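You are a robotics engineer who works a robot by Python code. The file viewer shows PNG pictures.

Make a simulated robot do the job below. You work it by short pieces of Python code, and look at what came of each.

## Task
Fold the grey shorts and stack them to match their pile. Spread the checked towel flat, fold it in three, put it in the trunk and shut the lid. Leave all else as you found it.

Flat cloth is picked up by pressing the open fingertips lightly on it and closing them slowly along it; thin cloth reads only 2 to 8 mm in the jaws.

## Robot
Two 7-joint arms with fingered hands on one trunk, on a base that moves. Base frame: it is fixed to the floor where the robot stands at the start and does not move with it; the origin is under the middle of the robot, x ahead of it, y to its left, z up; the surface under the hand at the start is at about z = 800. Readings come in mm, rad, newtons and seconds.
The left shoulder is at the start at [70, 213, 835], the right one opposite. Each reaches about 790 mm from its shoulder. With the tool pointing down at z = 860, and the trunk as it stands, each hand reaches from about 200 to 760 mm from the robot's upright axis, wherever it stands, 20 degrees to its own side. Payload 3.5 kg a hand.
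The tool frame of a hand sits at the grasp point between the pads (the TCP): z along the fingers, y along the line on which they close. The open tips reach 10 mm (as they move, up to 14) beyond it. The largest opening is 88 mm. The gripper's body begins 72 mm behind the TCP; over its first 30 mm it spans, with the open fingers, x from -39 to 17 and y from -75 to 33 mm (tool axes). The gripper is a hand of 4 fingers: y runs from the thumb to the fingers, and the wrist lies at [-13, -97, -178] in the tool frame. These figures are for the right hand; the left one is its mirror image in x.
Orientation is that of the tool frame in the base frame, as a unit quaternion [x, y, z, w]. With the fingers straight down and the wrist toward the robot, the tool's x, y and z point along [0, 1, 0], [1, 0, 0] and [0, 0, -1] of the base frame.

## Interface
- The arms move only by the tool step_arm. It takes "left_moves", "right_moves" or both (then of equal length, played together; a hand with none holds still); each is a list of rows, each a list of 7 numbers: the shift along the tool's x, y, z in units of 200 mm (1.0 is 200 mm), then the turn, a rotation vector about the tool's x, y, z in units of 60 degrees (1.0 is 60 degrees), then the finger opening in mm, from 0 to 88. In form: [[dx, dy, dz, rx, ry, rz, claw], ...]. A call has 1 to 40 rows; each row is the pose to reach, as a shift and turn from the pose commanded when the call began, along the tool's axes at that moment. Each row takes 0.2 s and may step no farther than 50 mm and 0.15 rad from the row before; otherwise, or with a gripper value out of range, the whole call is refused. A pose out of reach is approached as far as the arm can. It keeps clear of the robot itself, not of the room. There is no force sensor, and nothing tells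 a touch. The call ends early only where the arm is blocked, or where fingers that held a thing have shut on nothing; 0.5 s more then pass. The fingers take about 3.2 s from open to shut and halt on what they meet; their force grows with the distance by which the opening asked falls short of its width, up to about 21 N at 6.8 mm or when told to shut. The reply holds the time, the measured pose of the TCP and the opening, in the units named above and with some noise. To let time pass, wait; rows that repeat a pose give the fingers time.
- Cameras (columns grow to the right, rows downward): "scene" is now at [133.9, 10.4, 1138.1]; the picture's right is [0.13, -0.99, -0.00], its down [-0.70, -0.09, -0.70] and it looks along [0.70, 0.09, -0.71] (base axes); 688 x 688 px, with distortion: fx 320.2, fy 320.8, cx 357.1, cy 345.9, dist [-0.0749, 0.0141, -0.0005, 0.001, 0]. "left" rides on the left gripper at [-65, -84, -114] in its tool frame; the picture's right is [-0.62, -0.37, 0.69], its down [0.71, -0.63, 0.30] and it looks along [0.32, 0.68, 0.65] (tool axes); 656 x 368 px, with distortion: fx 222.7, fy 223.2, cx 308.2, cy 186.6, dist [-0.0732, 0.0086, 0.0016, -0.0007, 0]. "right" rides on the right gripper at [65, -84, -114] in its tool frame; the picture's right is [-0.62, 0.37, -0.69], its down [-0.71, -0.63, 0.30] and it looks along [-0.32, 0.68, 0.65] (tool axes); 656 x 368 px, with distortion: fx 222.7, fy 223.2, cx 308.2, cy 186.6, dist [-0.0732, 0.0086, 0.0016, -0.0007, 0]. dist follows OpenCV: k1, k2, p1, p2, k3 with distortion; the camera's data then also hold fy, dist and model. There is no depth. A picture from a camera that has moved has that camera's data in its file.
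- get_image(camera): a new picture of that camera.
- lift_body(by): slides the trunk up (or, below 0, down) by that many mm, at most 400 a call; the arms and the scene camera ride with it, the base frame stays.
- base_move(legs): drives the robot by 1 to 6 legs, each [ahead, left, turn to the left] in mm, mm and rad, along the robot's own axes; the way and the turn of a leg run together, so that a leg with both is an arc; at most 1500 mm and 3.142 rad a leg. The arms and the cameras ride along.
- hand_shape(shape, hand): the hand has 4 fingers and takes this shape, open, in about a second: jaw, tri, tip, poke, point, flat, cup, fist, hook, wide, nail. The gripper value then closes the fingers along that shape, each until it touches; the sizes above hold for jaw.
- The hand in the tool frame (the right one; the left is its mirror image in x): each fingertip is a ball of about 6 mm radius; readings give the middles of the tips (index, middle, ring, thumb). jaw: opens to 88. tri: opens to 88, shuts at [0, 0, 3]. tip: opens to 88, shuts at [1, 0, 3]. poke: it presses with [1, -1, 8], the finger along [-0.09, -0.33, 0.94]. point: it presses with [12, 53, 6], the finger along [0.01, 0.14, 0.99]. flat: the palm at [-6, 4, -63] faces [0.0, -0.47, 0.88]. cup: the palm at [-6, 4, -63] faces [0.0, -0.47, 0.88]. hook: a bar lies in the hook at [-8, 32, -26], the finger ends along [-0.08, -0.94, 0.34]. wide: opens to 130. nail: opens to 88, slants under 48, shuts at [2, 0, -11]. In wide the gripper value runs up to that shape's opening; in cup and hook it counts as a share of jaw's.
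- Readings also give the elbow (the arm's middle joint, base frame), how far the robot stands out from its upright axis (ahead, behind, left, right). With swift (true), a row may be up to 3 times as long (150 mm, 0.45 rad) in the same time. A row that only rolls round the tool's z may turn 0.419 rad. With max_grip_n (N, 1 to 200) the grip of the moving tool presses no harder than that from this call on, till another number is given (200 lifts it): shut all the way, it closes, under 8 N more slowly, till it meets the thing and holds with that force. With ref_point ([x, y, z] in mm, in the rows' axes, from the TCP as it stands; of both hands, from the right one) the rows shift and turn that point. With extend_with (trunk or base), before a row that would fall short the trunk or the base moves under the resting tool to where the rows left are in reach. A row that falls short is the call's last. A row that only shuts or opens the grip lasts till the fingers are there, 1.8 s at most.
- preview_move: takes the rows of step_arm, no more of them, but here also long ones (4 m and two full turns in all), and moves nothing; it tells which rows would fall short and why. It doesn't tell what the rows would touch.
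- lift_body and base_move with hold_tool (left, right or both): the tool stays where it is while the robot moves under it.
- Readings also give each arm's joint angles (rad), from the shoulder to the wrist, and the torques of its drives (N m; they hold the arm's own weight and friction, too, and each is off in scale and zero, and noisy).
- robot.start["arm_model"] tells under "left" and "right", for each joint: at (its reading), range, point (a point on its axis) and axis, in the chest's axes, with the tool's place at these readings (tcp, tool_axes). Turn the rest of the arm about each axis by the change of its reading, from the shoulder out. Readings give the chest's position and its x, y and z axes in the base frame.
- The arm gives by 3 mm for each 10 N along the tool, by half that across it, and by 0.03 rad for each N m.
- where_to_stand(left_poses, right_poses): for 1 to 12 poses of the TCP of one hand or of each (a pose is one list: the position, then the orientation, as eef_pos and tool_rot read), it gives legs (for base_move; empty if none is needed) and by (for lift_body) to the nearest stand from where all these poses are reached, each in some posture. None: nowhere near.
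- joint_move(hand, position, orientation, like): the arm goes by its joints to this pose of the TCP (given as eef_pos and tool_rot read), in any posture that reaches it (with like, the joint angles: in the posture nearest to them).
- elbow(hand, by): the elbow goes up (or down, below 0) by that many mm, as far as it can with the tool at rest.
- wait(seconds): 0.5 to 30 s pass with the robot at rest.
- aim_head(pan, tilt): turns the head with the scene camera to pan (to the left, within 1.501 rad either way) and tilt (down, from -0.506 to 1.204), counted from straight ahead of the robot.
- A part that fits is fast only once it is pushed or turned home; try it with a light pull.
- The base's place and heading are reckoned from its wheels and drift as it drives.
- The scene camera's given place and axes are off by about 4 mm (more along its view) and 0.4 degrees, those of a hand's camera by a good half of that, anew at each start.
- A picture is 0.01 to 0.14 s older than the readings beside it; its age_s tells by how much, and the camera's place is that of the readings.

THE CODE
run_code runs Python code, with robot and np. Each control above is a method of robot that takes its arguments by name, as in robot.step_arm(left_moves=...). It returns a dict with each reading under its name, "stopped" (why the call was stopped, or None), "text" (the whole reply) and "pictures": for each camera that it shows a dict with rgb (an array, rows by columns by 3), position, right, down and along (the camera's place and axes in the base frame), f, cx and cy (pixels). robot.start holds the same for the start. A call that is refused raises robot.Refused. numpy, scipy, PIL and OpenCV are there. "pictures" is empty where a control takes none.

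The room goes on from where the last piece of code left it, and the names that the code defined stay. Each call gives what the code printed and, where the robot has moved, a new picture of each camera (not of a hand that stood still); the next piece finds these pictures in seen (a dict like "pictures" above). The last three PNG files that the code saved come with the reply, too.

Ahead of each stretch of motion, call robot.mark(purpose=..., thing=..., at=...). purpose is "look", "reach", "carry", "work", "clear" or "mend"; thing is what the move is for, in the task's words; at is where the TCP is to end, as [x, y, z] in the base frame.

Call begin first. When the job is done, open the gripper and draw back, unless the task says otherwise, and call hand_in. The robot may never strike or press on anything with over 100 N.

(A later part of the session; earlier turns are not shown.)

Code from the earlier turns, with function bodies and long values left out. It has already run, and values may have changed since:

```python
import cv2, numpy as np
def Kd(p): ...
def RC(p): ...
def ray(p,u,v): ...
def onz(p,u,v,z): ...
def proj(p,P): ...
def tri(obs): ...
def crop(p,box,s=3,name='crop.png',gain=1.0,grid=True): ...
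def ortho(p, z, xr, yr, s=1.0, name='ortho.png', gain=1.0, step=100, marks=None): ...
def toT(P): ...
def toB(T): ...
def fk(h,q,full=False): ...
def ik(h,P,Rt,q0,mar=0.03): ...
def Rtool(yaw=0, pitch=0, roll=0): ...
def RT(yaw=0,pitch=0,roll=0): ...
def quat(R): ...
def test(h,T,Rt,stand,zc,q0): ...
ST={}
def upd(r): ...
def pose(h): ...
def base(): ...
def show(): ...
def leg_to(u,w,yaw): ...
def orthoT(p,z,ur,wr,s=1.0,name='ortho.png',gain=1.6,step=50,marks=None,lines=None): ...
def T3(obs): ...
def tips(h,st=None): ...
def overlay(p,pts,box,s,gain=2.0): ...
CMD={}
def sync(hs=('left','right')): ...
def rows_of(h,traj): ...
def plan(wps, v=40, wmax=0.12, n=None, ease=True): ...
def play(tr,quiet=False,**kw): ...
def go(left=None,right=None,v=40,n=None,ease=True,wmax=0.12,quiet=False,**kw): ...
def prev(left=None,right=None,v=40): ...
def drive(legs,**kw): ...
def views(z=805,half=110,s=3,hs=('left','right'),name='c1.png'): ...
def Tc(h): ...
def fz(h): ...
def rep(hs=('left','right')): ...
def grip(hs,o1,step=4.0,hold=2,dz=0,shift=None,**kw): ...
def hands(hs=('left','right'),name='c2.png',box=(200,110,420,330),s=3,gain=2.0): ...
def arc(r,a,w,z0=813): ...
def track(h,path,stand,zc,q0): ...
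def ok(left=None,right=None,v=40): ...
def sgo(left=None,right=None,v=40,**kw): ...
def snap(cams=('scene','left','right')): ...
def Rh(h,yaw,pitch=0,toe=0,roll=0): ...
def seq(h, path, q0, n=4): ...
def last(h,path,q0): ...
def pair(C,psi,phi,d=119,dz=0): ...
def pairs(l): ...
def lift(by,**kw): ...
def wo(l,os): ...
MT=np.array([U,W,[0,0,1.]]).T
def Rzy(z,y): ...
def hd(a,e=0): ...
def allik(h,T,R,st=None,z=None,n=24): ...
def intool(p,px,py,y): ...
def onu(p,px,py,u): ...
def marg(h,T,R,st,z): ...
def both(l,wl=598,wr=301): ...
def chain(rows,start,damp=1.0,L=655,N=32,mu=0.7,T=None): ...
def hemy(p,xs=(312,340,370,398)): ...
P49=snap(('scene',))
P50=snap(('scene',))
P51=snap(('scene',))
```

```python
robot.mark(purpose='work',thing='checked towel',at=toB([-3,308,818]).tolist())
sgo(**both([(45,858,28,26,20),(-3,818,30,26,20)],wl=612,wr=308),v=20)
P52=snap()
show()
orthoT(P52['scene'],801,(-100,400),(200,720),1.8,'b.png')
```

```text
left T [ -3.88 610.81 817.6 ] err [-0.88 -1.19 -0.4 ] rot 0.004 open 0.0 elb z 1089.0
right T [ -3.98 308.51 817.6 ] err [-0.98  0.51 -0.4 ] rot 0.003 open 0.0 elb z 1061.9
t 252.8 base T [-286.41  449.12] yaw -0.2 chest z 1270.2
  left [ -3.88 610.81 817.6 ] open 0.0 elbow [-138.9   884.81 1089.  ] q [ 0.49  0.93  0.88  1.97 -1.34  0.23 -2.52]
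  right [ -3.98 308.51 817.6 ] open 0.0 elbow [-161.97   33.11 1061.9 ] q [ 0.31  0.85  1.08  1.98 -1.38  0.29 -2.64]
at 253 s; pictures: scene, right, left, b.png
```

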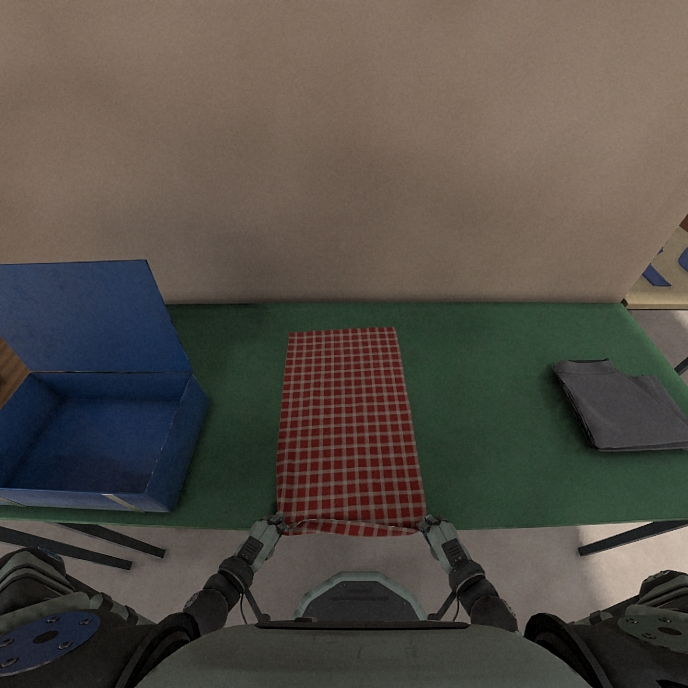

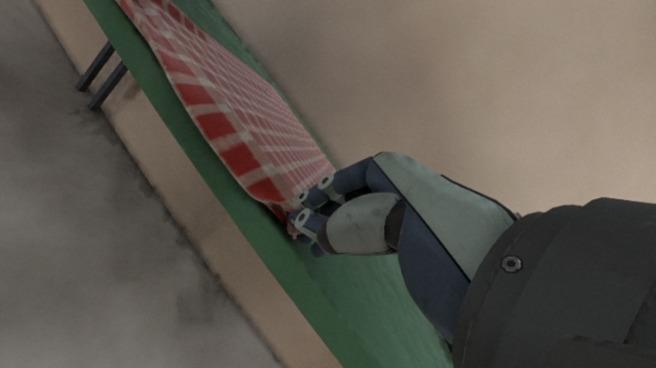

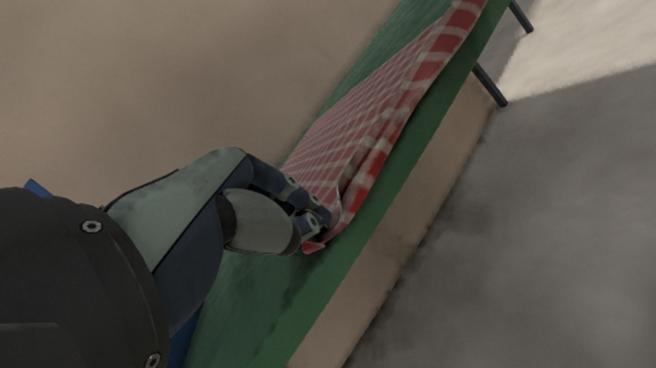

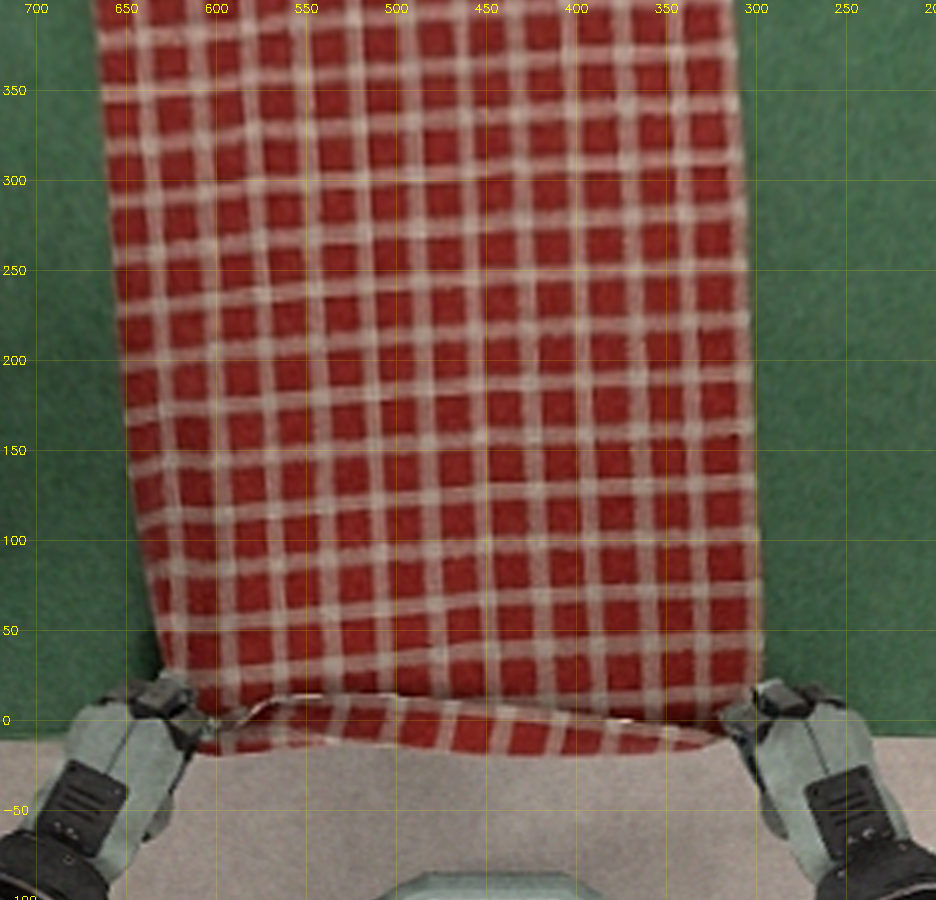

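```python
robot.mark(purpose='clear',thing='checked towel',at=toB([-50,300,860]).tolist())
grip(('left','right'),34,step=5.5,hold=1)
sgo(left=[([-25,618,835],None,40),([-52,628,868],Rh('left',0,26,24),44)],right=[([-25,301,835],None,40),([-52,292,868],Rh('right',0,26,20),44)],v=20)
P53=snap()
show()
orthoT(P53['scene'],801,(-100,700),(200,760),1.3,'b.png')
```

```text
left T [ -4.14 610.92 817.6 ] err [-1.14 -1.08 -0.4 ] rot 0.007 open 34.2 elb z 1090.0
right T [ -4.05 308.7  817.8 ] err [-1.05  0.7  -0.2 ] rot 0.003 open 33.3 elb z 1061.9
left T [-52.86 627.98 867.5 ] err [-0.86 -0.02 -0.5 ] rot 0.004 open 43.4 elb z 1121.9
right T [-53.6  292.87 868.  ] err [-1.6   0.87  0.  ] rot 0.005 open 43.4 elb z 1094.0
t 257.6 base T [-286.41  449.12] yaw -0.2 chest z 1269.5
  left [-52.86 627.98 867.5 ] open 43.4 elbow [-194.21  918.62 1121.9 ] q [ 0.24  1.13  1.06  2.28 -1.3   0.15 -2.77]
  right [-53.6  292.87 868.  ] open 43.4 elbow [-220.1    -2.43 1094.  ] q [ 0.02  1.03  1.3   2.3  -1.31  0.2  -2.9 ]
at 258 s; pictures: scene, right, left, b.png
```

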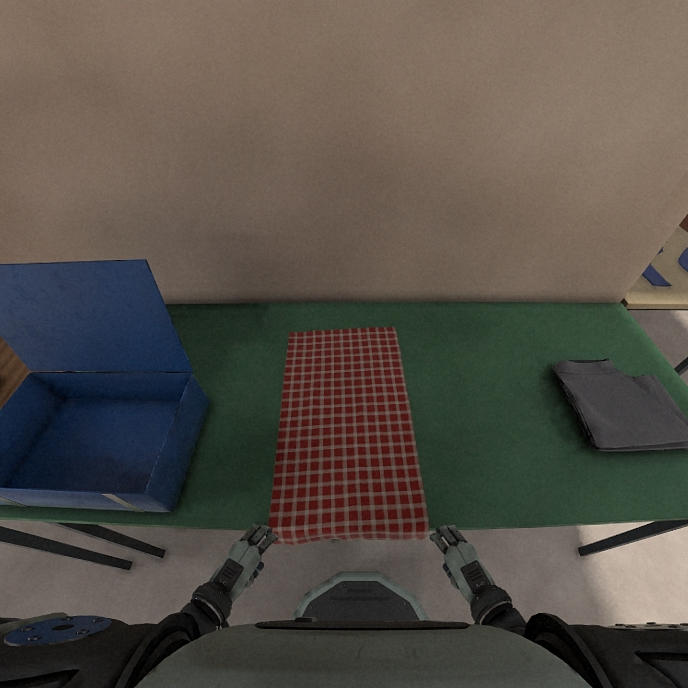

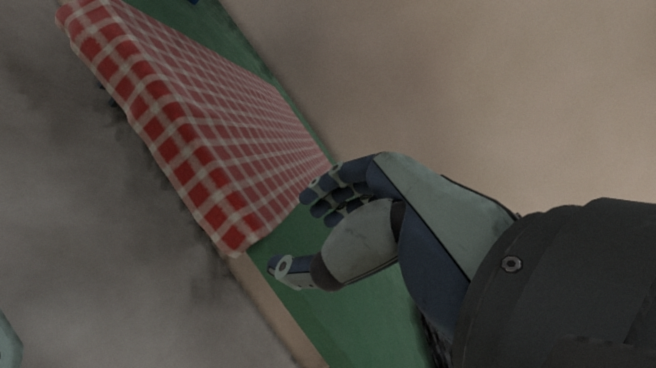

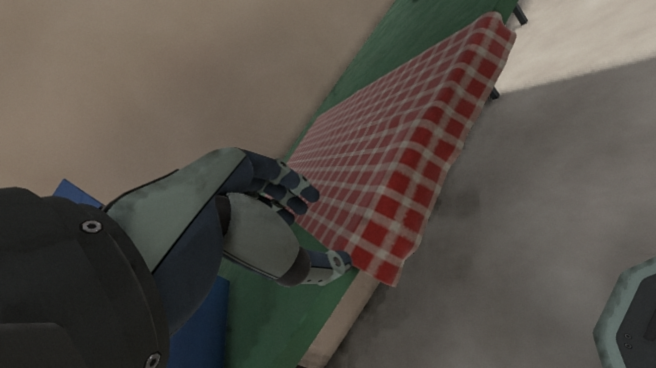

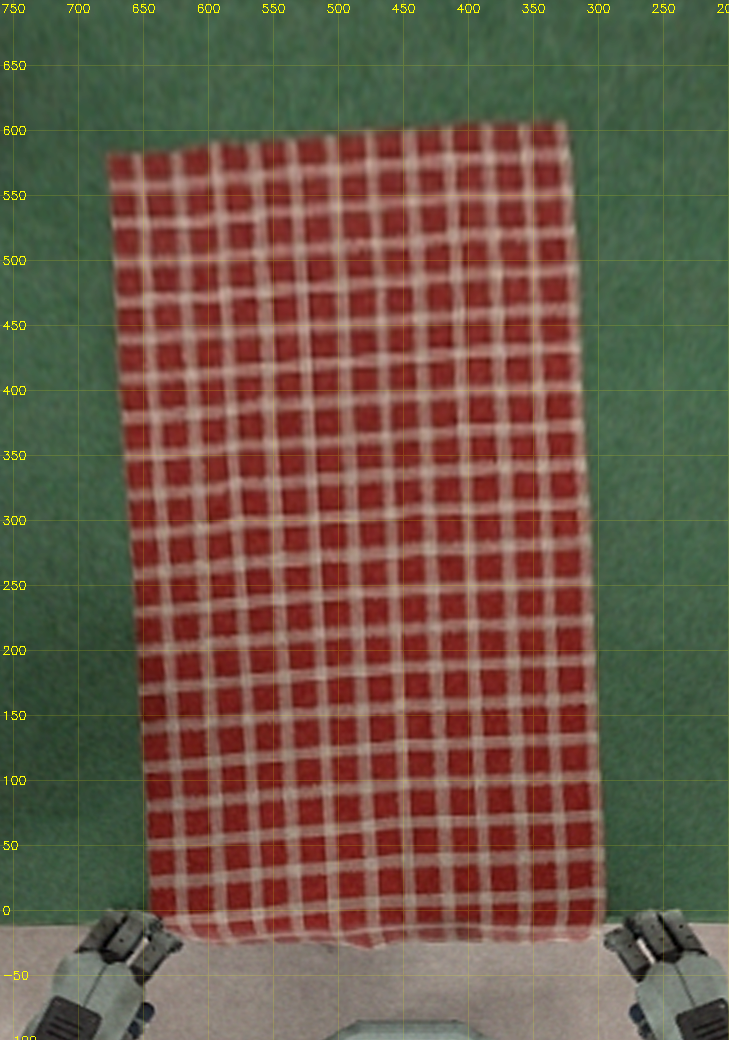

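```python
p=P53['scene']
print([toT(onz(p,*q,802)).round() for q in[(289,332.5),(396,326.5)]])
robot.mark(purpose='reach',thing='checked towel',at=toB([498,367,815]).tolist())
drive([leg_to(-174,474,0)])
R0=RT(0,0)
sgo(left=[([230,640,925],Rh('left',0,12,12),70),([477,630,928],R0,88)],right=[([230,340,925],Rh('right',0,12,10),70),([498,367,928],R0,88)],v=42)
lift(-100)
P54=snap(('scene',));show()
orthoT(P54['scene'],802,(300,740),(200,760),1.6,'b.png',marks=[toT(t) for h in('left','right') for t in tips(h)])
```

```text
[array([577., 676., 802.]), array([605., 319., 802.])]
t 259.5 base T [-172.91  474.73] yaw 0.4 chest z 1269.6
  left [ 59.66 653.63 867.1 ] open 43.4 elbow [ -82.88  944.55 1121.9 ] q [ 0.24  1.13  1.06  2.28 -1.3   0.15 -2.77]
  right [ 60.09 319.09 867.9 ] open 43.7 elbow [-107.67   23.19 1093.9 ] q [ 0.02  1.03  1.3   2.3  -1.32  0.2  -2.9 ]
left T [476.97 630.19 928.2 ] err [-0.03  0.19  0.2 ] rot 0.006 open 81.8 elb z 1215.0
right T [498.28 368.01 928.7 ] err [0.28 1.01 0.7 ] rot 0.003 open 85.1 elb z 1152.8
t 264.8 base T [-172.82  474.76] yaw 0.4 chest z 1169.6
  left [476.58 630.36 829.  ] open 82.3 elbow [ 167.74  793.58 1115.  ] q [ 1.38  0.46  1.52  1.16  0.82  0.49 -1.05]
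  right [497.66 367.12 828.8 ] open 82.3 elbow [ 163.58  208.38 1053.  ] q [ 1.1   0.27  2.14  0.95  0.81  0.81 -1.56]
at 265 s; pictures: scene, right, left, b.png
```

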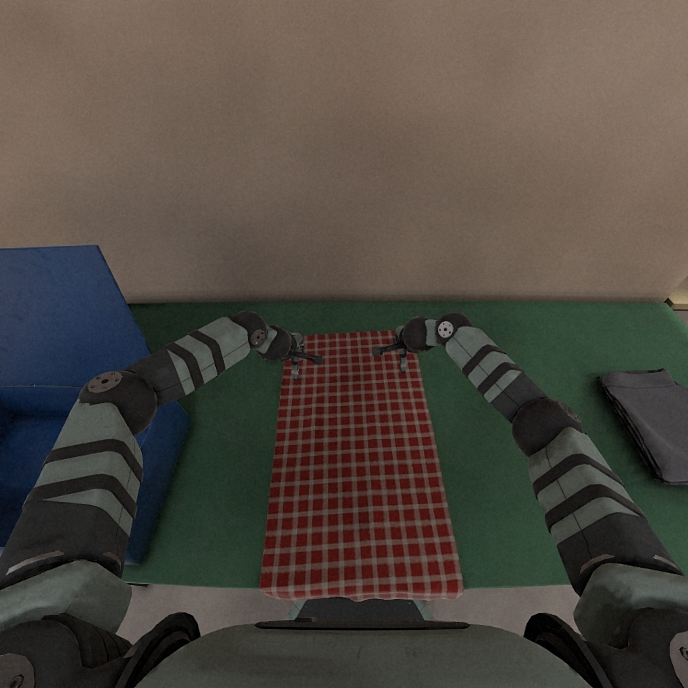

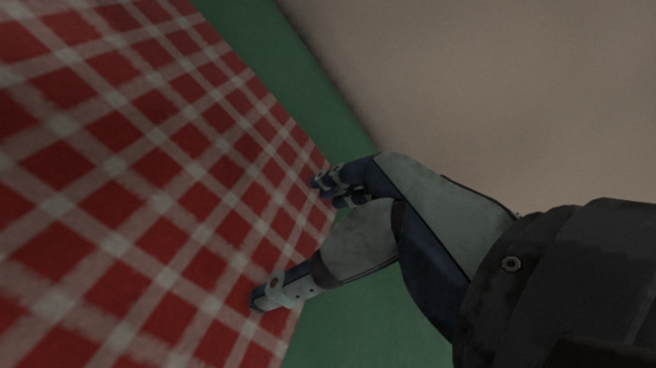

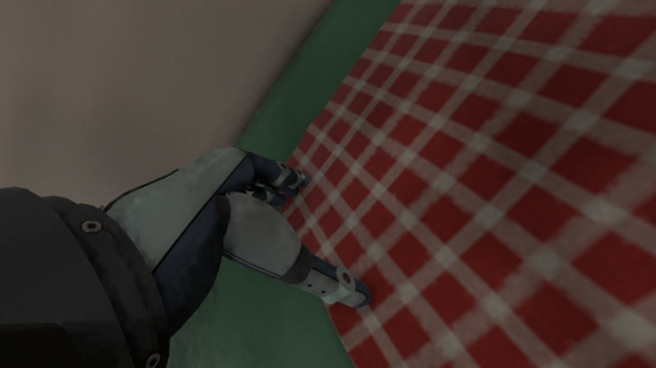

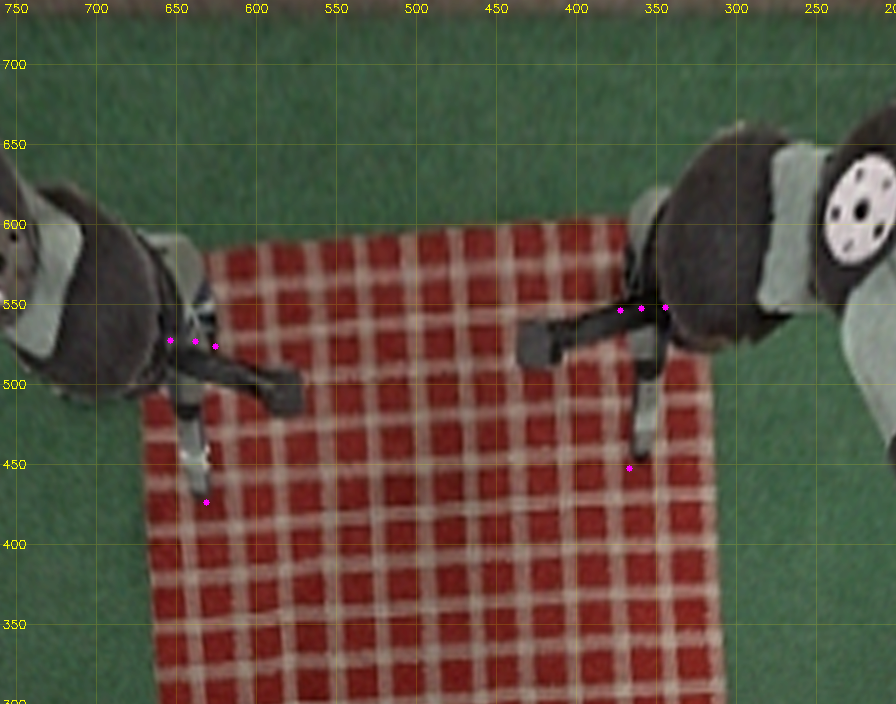

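```python
for h in('left','right'): CMD[h][2]=88.
rep()
sgo(left=[([477,630,813],R0,88)],right=[([498,367,813],R0,88)],v=6)
rep()
print([ (h,tips(h)[:,2].round(1)) for h in('left','right')])
```

```text
left cmd z 829.0 z 829.0 dz 0.0 tq [15.45 -0.16  5.05  0.08 -0.92  0.26 -0.01] open 82.3 tipz [2.9 3.3 0.6 0.9]
right cmd z 828.8 z 828.8 dz 0.0 tq [15.27 -0.93  3.99  3.87 -1.01  0.   -0.09] open 82.3 tipz [ 3.   3.2 -0.2  2.1]
left T [476.85 629.94 814.1 ] err [-0.15 -0.06  1.1 ] rot 0.005 open 82.3 elb z 1108.1
right T [497.81 367.29 813.6 ] err [-0.19  0.29  0.6 ] rot 0.005 open 82.3 elb z 1049.2
left cmd z 813.0 z 814.1 dz 1.1 tq [14.33 -0.07  4.38 -0.02 -0.63  0.17 -0.04] open 82.3 tipz [2.9 3.3 0.6 0.9]
right cmd z 813.0 z 813.6 dz 0.6 tq [14.4  -0.95  3.87  3.86 -0.81  0.02 -0.04] open 82.3 tipz [ 3.   2.8 -0.2  2.1]
[('left', array([811.4, 811. , 813.7, 813. ])), ('right', array([810.8, 811. , 813.9, 811.3]))]
at 266 s; pictures: scene, right, left
```

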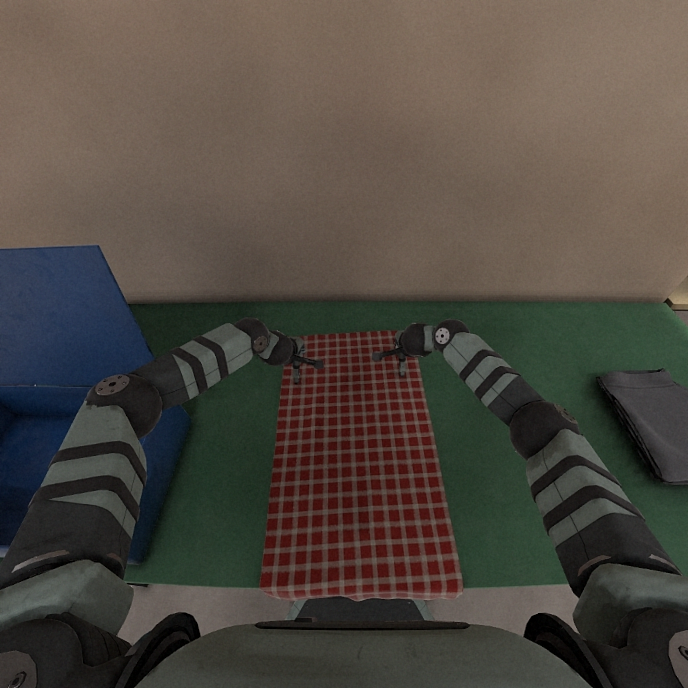

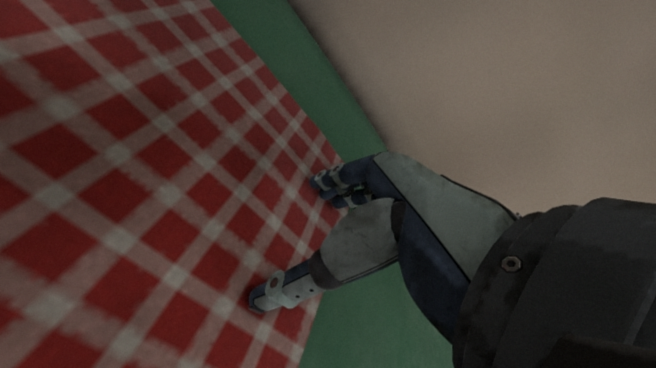

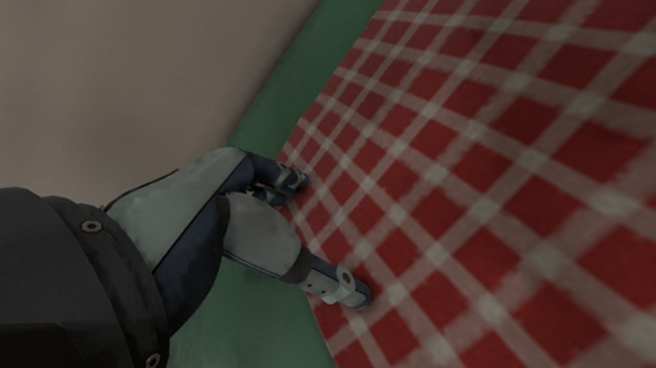

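```python
robot.mark(purpose='work',thing='checked towel',at=toB([543,341,812]).tolist())
sgo(left=[([478,630,812],R0,88),([543,604,812],RT(-3,0),88)],right=[([499,367,811.7],R0,88),([543,341,811.7],RT(-3,0),88)],v=9)
rep()
P55=snap(('scene',))
orthoT(P55['scene'],802,(-80,740),(200,760),1.2,'b.png')
```

```text
left T [545.07 603.46 813.4 ] err [ 2.07 -0.54  1.4 ] rot 0.007 open 87.1 elb z 1126.0
right T [545.54 343.18 813.  ] err [2.54 2.18 1.3 ] rot 0.009 open 82.3 elb z 1086.9
left cmd z 812.0 z 813.4 dz 1.4 tq [15.07 -1.17  0.73 -3.98 -0.49  0.    0.01] open 87.1 tipz [2.9 2.8 0.6 0.9]
right cmd z 811.7 z 813.0 dz 1.3 tq [14.51 -0.08  1.56  2.66 -0.55  0.31  0.  ] open 82.3 tipz [ 3.   2.9 -0.2  2.1]
at 269 s; pictures: scene, right, left, b.png
```

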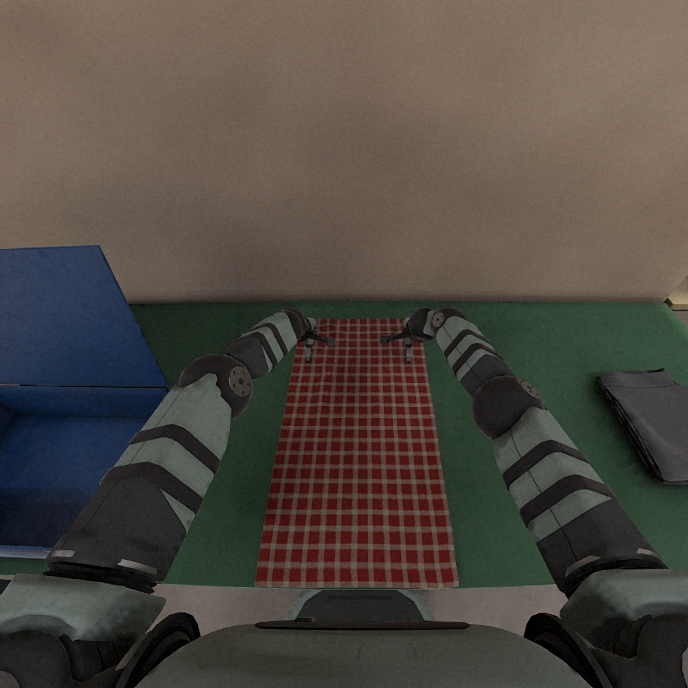

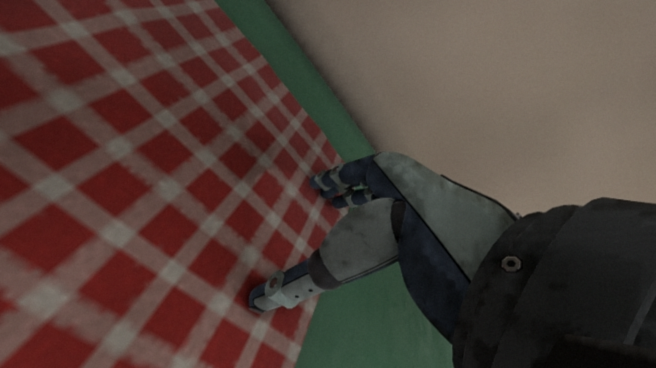

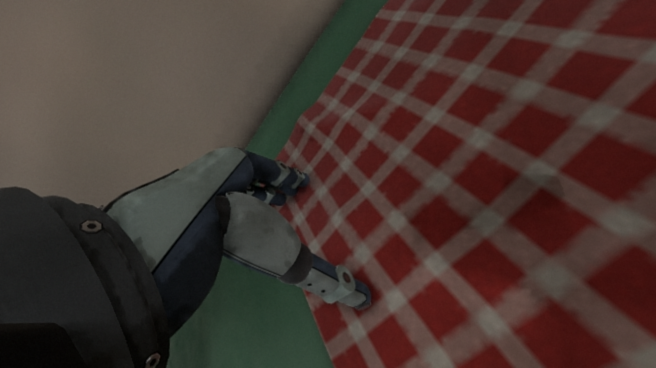

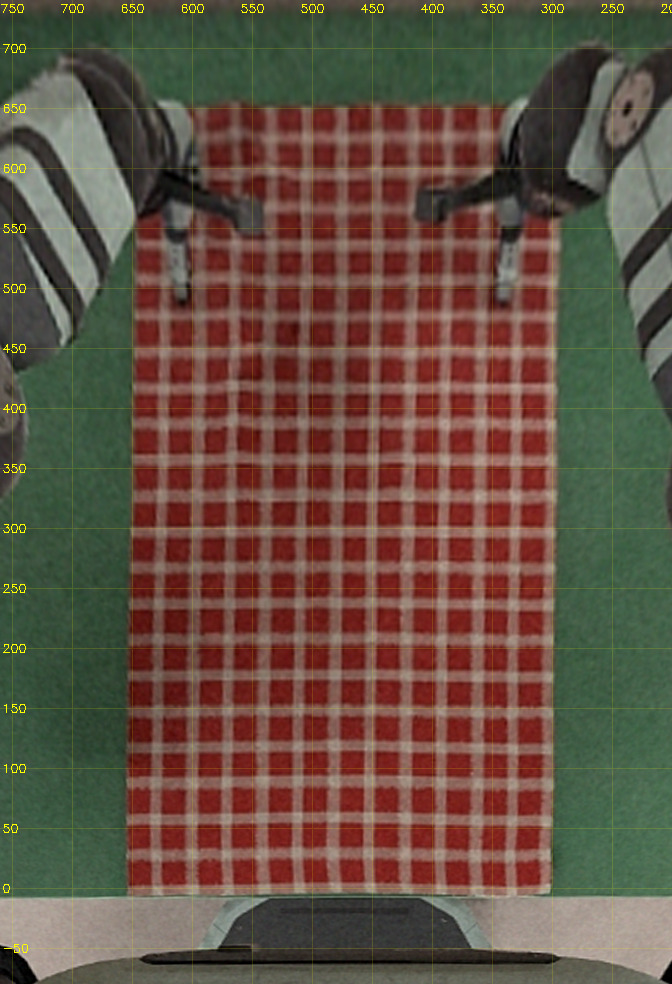

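```python
robot.mark(purpose='clear',thing='checked towel',at=toB([545,343,913]).tolist())
lift(100)
def fing(h,uf,w,o,p,toe,zf=811.):
    # TCP pose that puts the middle fingertip's centre at (uf, zf); w is the TCP's
    R=Rh(h,0,p,toe);s=1 if h=='right' else -1
    d=MT.T@R@np.array([-9*s,6+o/2,3]);return (np.array([uf-d[0],w,zf-d[2]]),R,o)
for su in(-315,-335):
  for toe in(10,):
    st=(su,474,0)
    for h,w in(('right',331),('left',624)):
        pp=[([390,w,913],RT(0,0)),([120,w,890],Rh(h,0,22,toe)),fing(h,20,w,50,35,toe,830)[:2],fing(h,20,w,50,35,toe)[:2],fing(h,-8,w,0,35,toe)[:2],([-72,w,830],Rh(h,0,32,toe)),([30,w,915],Rh(h,0,15,toe)),([120,w,955],Rh(h,0,5,toe)),([302,w,822],Rh(h,0,-10,toe))]
        print(su,toe,h);print('\n'.join(seq(h,[(T,R,st,1270) for T,R in pp],ST[h+'_joint angles'])))
```

```text
-315 10 right
[390 331 913] err 0.0 q [ 1.19  0.15  2.1   0.5   0.66  0.57 -1.8 ] el [  33.  242. 1175.] m 0.47
[120 331 890] err 0.0 q [ 0.48  0.9   1.66  2.12 -0.75  0.87 -2.42] el [-150.   47. 1090.] m 0.39
[ -8. 331. 815.] err 0.0 q [-0.14  0.74  1.74  1.9  -1.18  0.15 -2.74] el [-275.   82. 1036.] m 0.27
[ -8. 331. 796.] err 0.0 q [-0.15  0.71  1.75  1.81 -1.16  0.12 -2.68] el [-276.   90. 1030.] m 0.30
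[-16. 331. 810.] err 0.0 q [-0.18  0.74  1.76  1.88 -1.18  0.12 -2.74] el [-283.   85. 1035.] m 0.27
[-72 331 830] err 0.0 q [-0.37  0.77  1.8   2.04 -1.21  0.06 -2.88] el [-324.   76. 1052.] m 0.12
[ 30 331 915] err 3.1 q [ 0.41  0.88  1.45  2.43 -1.36  0.97 -2.99] el [-165.   52. 1077.] m 0.01
[120 331 955] err 0.1 q [ 1.07  0.87  1.81  2.24  1.18  0.97 -0.71] el [ -57.   54. 1176.] m 0.27
[302 331 822] err 0.0 q [ 1.13  0.29  1.69  0.75  0.76  0.34 -1.5 ] el [  18.  205. 1151.] m 0.69
-315 10 left
[390 624 913] err 0.0 q [ 1.57  0.02  0.46  0.67  0.36 -0.19 -0.37] el [  48.  680. 1244.] m 0.42
[120 624 890] err 0.1 q [ 1.65 -0.17 -0.29  2.09 -1.18  1.38 -0.92] el [  47.  645. 1266.] m 0.23
[ -8. 624. 815.] err 16.4 q [ 1.19 -0.16 -0.04  1.98  0.    2.   -0.02] el [  13.  640. 1136.] m 0.01
[ -8. 624. 796.] err 14.8 q [ 1.12 -0.16 -0.05  1.9   0.    2.   -0.02] el [   4.  642. 1119.] m 0.01
[-16. 624. 810.] err 19.7 q [ 1.17 -0.16 -0.04  1.96  0.    2.   -0.03] el [  10.  640. 1130.] m 0.01
[-72 624 830] err 49.3 q [ 1.19 -0.17 -0.01  2.11  0.    2.   -0.06] el [  13.  639. 1137.] m 0.01
[ 30 624 915] err 23.2 q [ 1.82 -0.07  0.12  2.45  0.12  1.53 -0.  ] el [  45.  662. 1316.] m 0.06
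[120 624 955] err 0.0 q [ 2.2  -0.1   0.05  2.28 -0.09  0.82 -0.1 ] el [   8.  656. 1419.] m 0.23
[302 624 822] err 0.0 q [ 1.55 -0.08 -0.01  0.93 -0.05 -0.15 -0.08] el [  47.  665. 1236.] m 0.32
-335 10 right
[390 331 913] err 2.8 q [ 1.2  -0.01  2.56  0.19  0.36  0.64 -2.4 ] el [  17.  280. 1187.] m 0.01
[120 331 890] err 0.0 q [ 0.62  0.91  1.57  2.07 -0.66  0.89 -2.27] el [-148.   47. 1104.] m 0.44
[ -8. 331. 815.] err 0.0 q [-0.07  0.75  1.72  1.88 -1.17  0.2  -2.7 ] el [-278.   82. 1035.] m 0.30
[ -8. 331. 796.] err 0.0 q [-0.07  0.71  1.72  1.79 -1.16  0.17 -2.65] el [-278.   90. 1029.] m 0.31
[-16. 331. 810.] err 0.0 q [-0.1   0.74  1.73  1.87 -1.17  0.17 -2.7 ] el [-286.   84. 1034.] m 0.30
[-72 331 830] err 0.0 q [-0.29  0.78  1.78  2.04 -1.2   0.12 -2.86] el [-327.   75. 1048.] m 0.14
[ 30 331 915] err 0.2 q [ 0.5   0.91  1.46  2.39 -1.19  1.03 -2.81] el [-172.   46. 1090.] m 0.13
[120 331 955] err 0.0 q [ 0.97  0.84  1.97  2.16  1.17  0.96 -0.84] el [ -82.   59. 1158.] m 0.30
[302 331 822] err 0.0 q [ 1.13  0.15  1.83  0.45  0.74  0.31 -1.72] el [   4.  244. 1151.] m 0.42
-335 10 left
[390 624 913] err 0.0 q [ 1.42 -0.09  0.08  0.32  0.14 -0.45 -0.06] el [  19.  658. 1198.] m 0.28
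[120 624 890] err 0.0 q [ 1.76 -0.12 -0.14  2.07 -0.65  1.31 -0.53] el [  27.  657. 1297.] m 0.28
[ -8. 624. 815.] err 3.8 q [ 1.21 -0.16 -0.04  1.96  0.01  2.   -0.01] el [  -4.  641. 1140.] m 0.01
[ -8. 624. 796.] err 2.3 q [ 1.15 -0.12  0.    1.88  0.12  1.99  0.04] el [ -11.  653. 1124.] m 0.02
[-16. 624. 810.] err 7.2 q [ 1.19 -0.16 -0.05  1.95  0.    2.   -0.02] el [  -7.  641. 1134.] m 0.01
[-72 624 830] err 37.1 q [ 1.22 -0.17 -0.01  2.11  0.    2.   -0.05] el [  -4.  639. 1143.] m 0.01
[ 30 624 915] err 10.6 q [ 1.85 -0.05  0.18  2.41  0.31  1.45  0.13] el [  24.  669. 1324.] m 0.11
[120 624 955] err 0.1 q [ 2.19 -0.1   0.04  2.21 -0.1   0.75 -0.1 ] el [ -12.  656. 1418.] m 0.30
[302 624 822] err 0.0 q [ 1.47 -0.07 -0.01  0.74 -0.05 -0.26 -0.08] el [  23.  666. 1213.] m 0.33
at 271 s; pictures: scene, right, left
```

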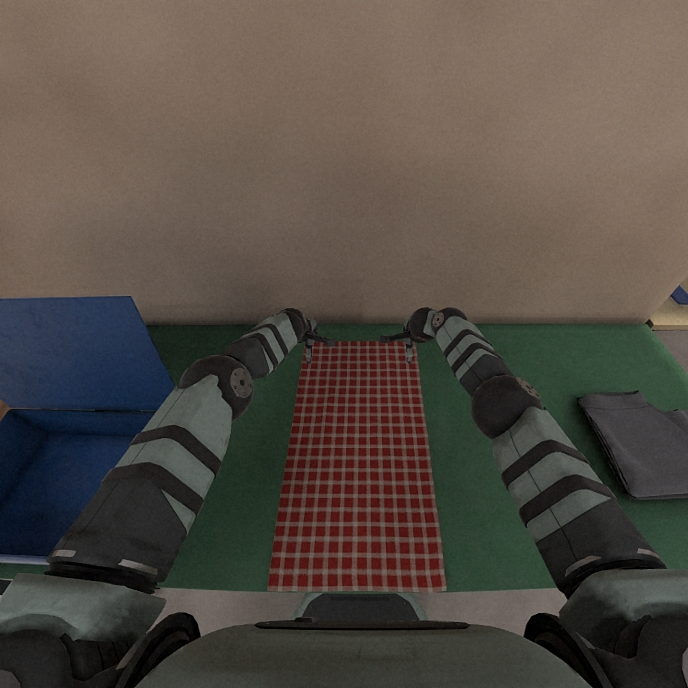

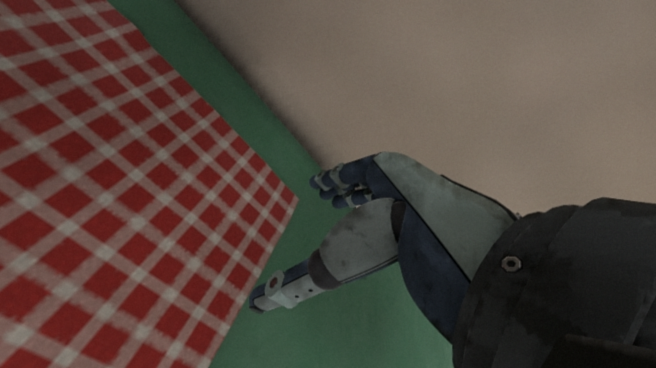

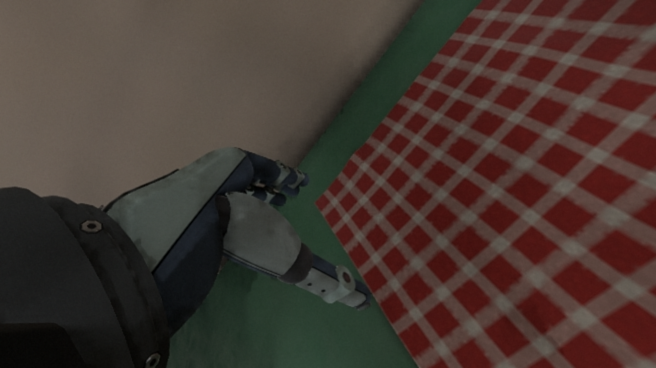

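```python
P56=snap(('scene',));p=P56['scene']
orthoT(p,802,(-80,740),(200,760),1.2,'b.png')
robot.mark(purpose='reach',thing='checked towel',at=toB([-5,331,800]).tolist())
drive([leg_to(-345,476,0)])
WL,WR=624,331
wp={h:[([130,w,880],Rh(h,0,18,10),62),([20,w,845],Rh(h,0,31,10),52),fing(h,20,w,50,35,10,824)] for h,w in(('left',WL),('right',WR))}
print(ok(**wp))
wp2={h:l+[fing(h,20,l[0][0][1],50,35,10),fing(h,-8,l[0][0][1],0,35,10),([-72,l[0][0][1],828],Rh(h,0,32,10),0),([30,l[0][0][1],910],Rh(h,0,15,10),0),([120,l[0][0][1],955],Rh(h,0,5,10),0),([302,l[0][0][1],822],Rh(h,0,-5,10),0)] for h,l in wp.items()}
print(ok(**wp2))
```

```text
t 273.4 base T [-342.48  474.47] yaw -0.3 chest z 1269.0
  left [373.84 600.61 910.5 ] open 87.1 elbow [  16.45  661.03 1224.1 ] q [ 1.51 -0.05  0.44  0.52  0.35 -0.28 -0.4 ]
  right [372.87 338.8  909.6 ] open 82.3 elbow [   8.17  275.14 1186.8 ] q [ 1.24  0.04  2.11  0.31  0.6   0.55 -1.83]
True
PREVIEW 37 rows: left hand would fall short: row 23, 24, 25 (row 23: joint 6 at its end (1 is at the shoulder); short by 32.0 mm and 0.017 rad; another posture of the arm reaches the last pose; with extend_with the robot looks for a place from which the rows are in reach)
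left fingertips at the last pose, as now bent (base frame): [[907.0, 300.0, 816.0], [916.0, 311.0, 815.0], [925.0, 322.0, 819.0], [827.0, 355.0, 826.0]]
right fingertips at the last pose, as now bent (base frame): [[809.0, 51.0, 816.0], [807.0, 36.0, 816.0], [805.0, 23.0, 819.0], [712.0, 66.0, 826.0]]
False
at 273 s; pictures: scene, right, left, b.png
```

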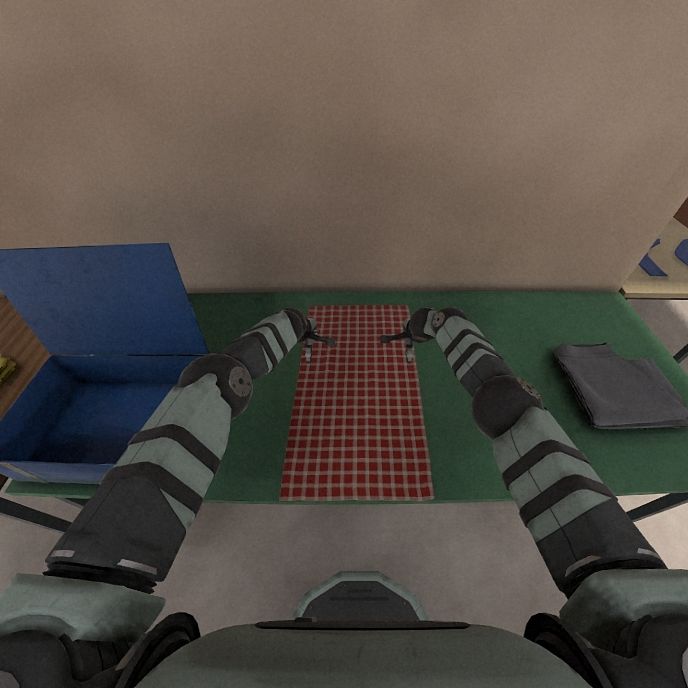

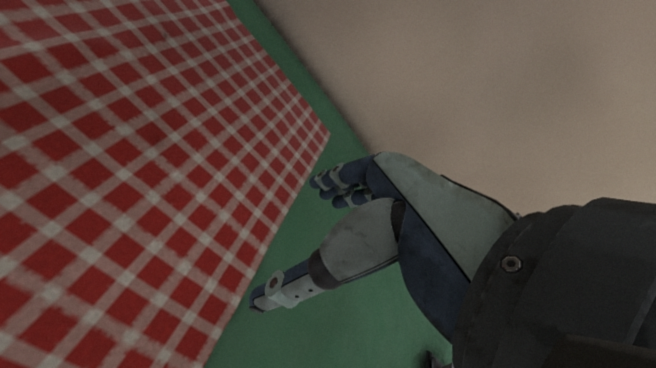

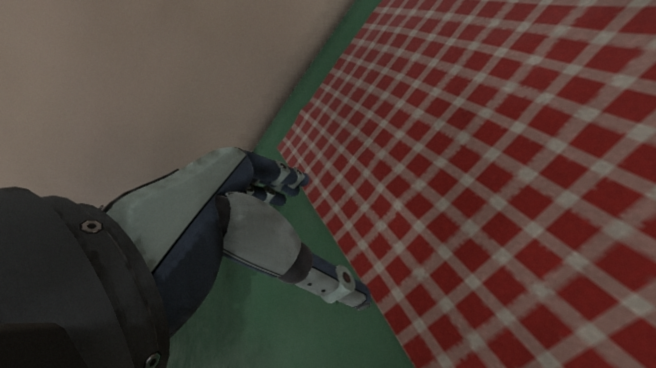

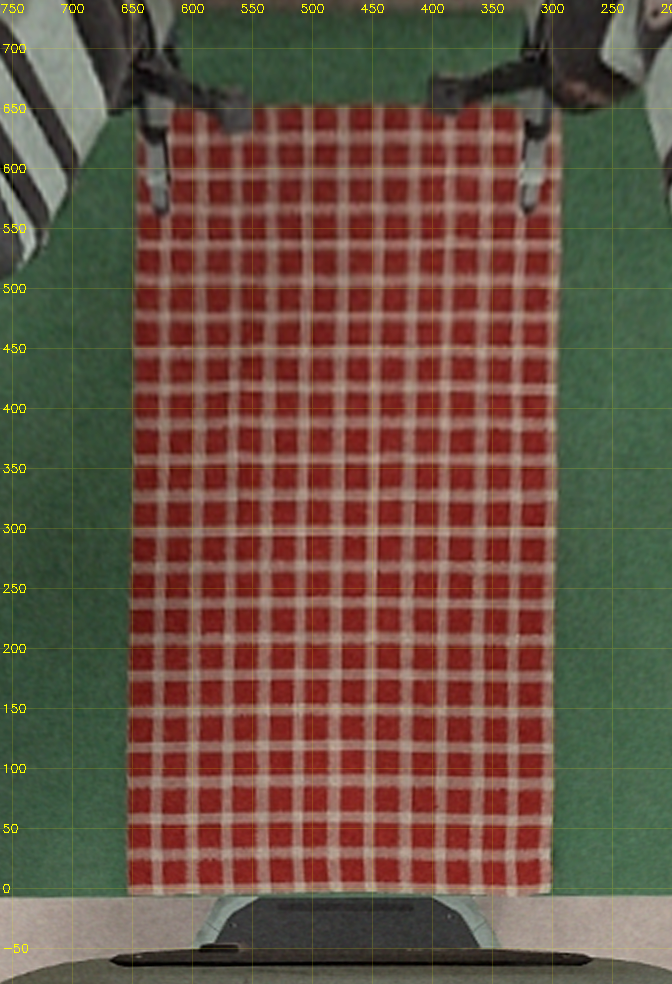

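```python
P57=snap(('scene',));p=P57['scene']
orthoT(p,802,(-60,120),(260,700),2.2,'b.png')
def path(h,w,tm,te,pe=35):
    return [([200,w+(25 if h=='left' else -5),885],Rh(h,0,14,tm),62),([40,w,850],Rh(h,0,pe-5,(tm+te)/2),52),fing(h,20,w,50,pe,te,824)]
def rest(h,w,te,pe=35): return [fing(h,20,w,50,pe,te),fing(h,-8,w,0,pe,te),([-72,w,828],Rh(h,0,pe-3,te),0),([30,w,910],Rh(h,0,15,te),0),([120,w,955],Rh(h,0,5,te),0),([302,w,822],Rh(h,0,-5,te),0)]
for tm,te in((25,10),(35,12),(35,18)):
    print(tm,te,ok(left=path('left',WL,tm,te)+rest('left',WL,te),right=path('right',WR,12,te)+rest('right',WR,te)))
```

```text
25 10 True
35 12 True
35 18 True
at 273 s; pictures: scene, b.png
```

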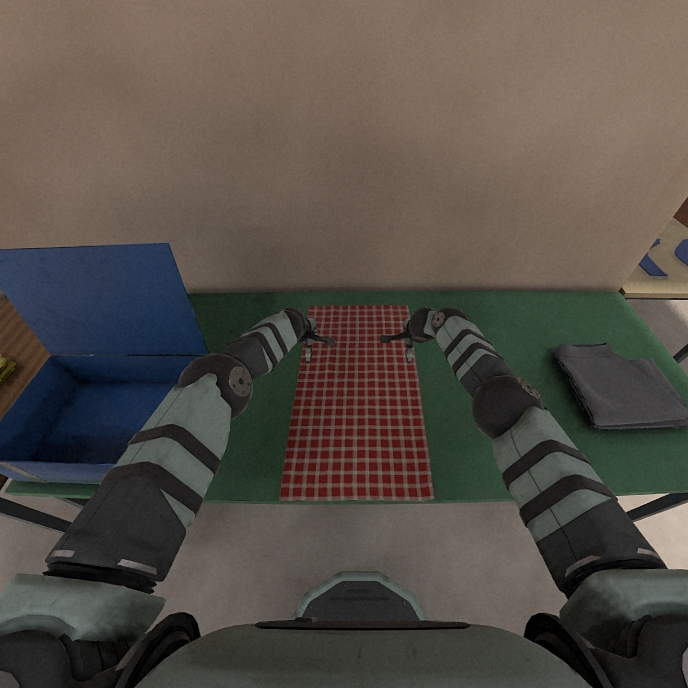

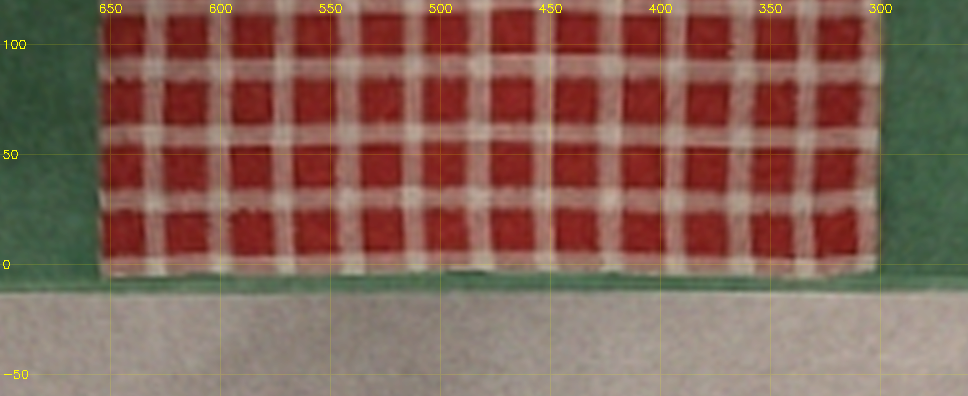

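```python
sgo(left=path('left',WL,28,10),right=path('right',WR,12,10),v=36)
P58=snap();show();rep()
for h in('left','right'):
    print(h,[toT(t).round() for t in tips(h)])
crop(P58['left'],(200,100,500,368),3,'a.png',gain=1.7);crop(P58['right'],(150,100,450,368),3,'b.png',gain=1.7)
```

```text
left T [ -9.84 624.59 808.8 ] err [-1.57  0.59  0.12] rot 0.003 open 49.6 elb z 1038.0
right T [-10.79 331.3  809.  ] err [-2.53  0.3   0.32] rot 0.003 open 51.0 elb z 1035.1
t 276.7 base T [-342.48  474.47] yaw -0.3 chest z 1269.3
  left [ -9.84 624.59 808.8 ] open 49.6 elbow [-216.54  866.1  1038.  ] q [ 0.28  0.73  1.23  1.81 -1.46  0.36 -2.58]
  right [-10.79 331.3  809.  ] open 51.0 elbow [-250.67   84.09 1035.1 ] q [ 0.13  0.75  1.46  1.83 -1.31  0.27 -2.62]
left cmd z 808.7 z 808.8 dz 0.1 tq [ 3.28  3.77  0.66  4.11 -0.79 -0.43  0.09] open 49.6 tipz [ 4.2  3.1 -0.2  2. ]
right cmd z 808.7 z 809.0 dz 0.3 tq [ 1.57  3.84  0.91  5.03 -0.76 -0.38 -0.05] open 51.0 tipz [4.2 3.1 0.4 2.8]
left [array([ 17., 615., 823.]), array([ 19., 629., 824.]), array([ 21., 642., 828.]), array([-34., 629., 789.])]
right [array([ 16., 340., 823.]), array([ 18., 327., 824.]), array([ 19., 313., 827.]), array([-35., 327., 788.])]
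at 277 s; pictures: scene, right, left, a.png, b.png
```

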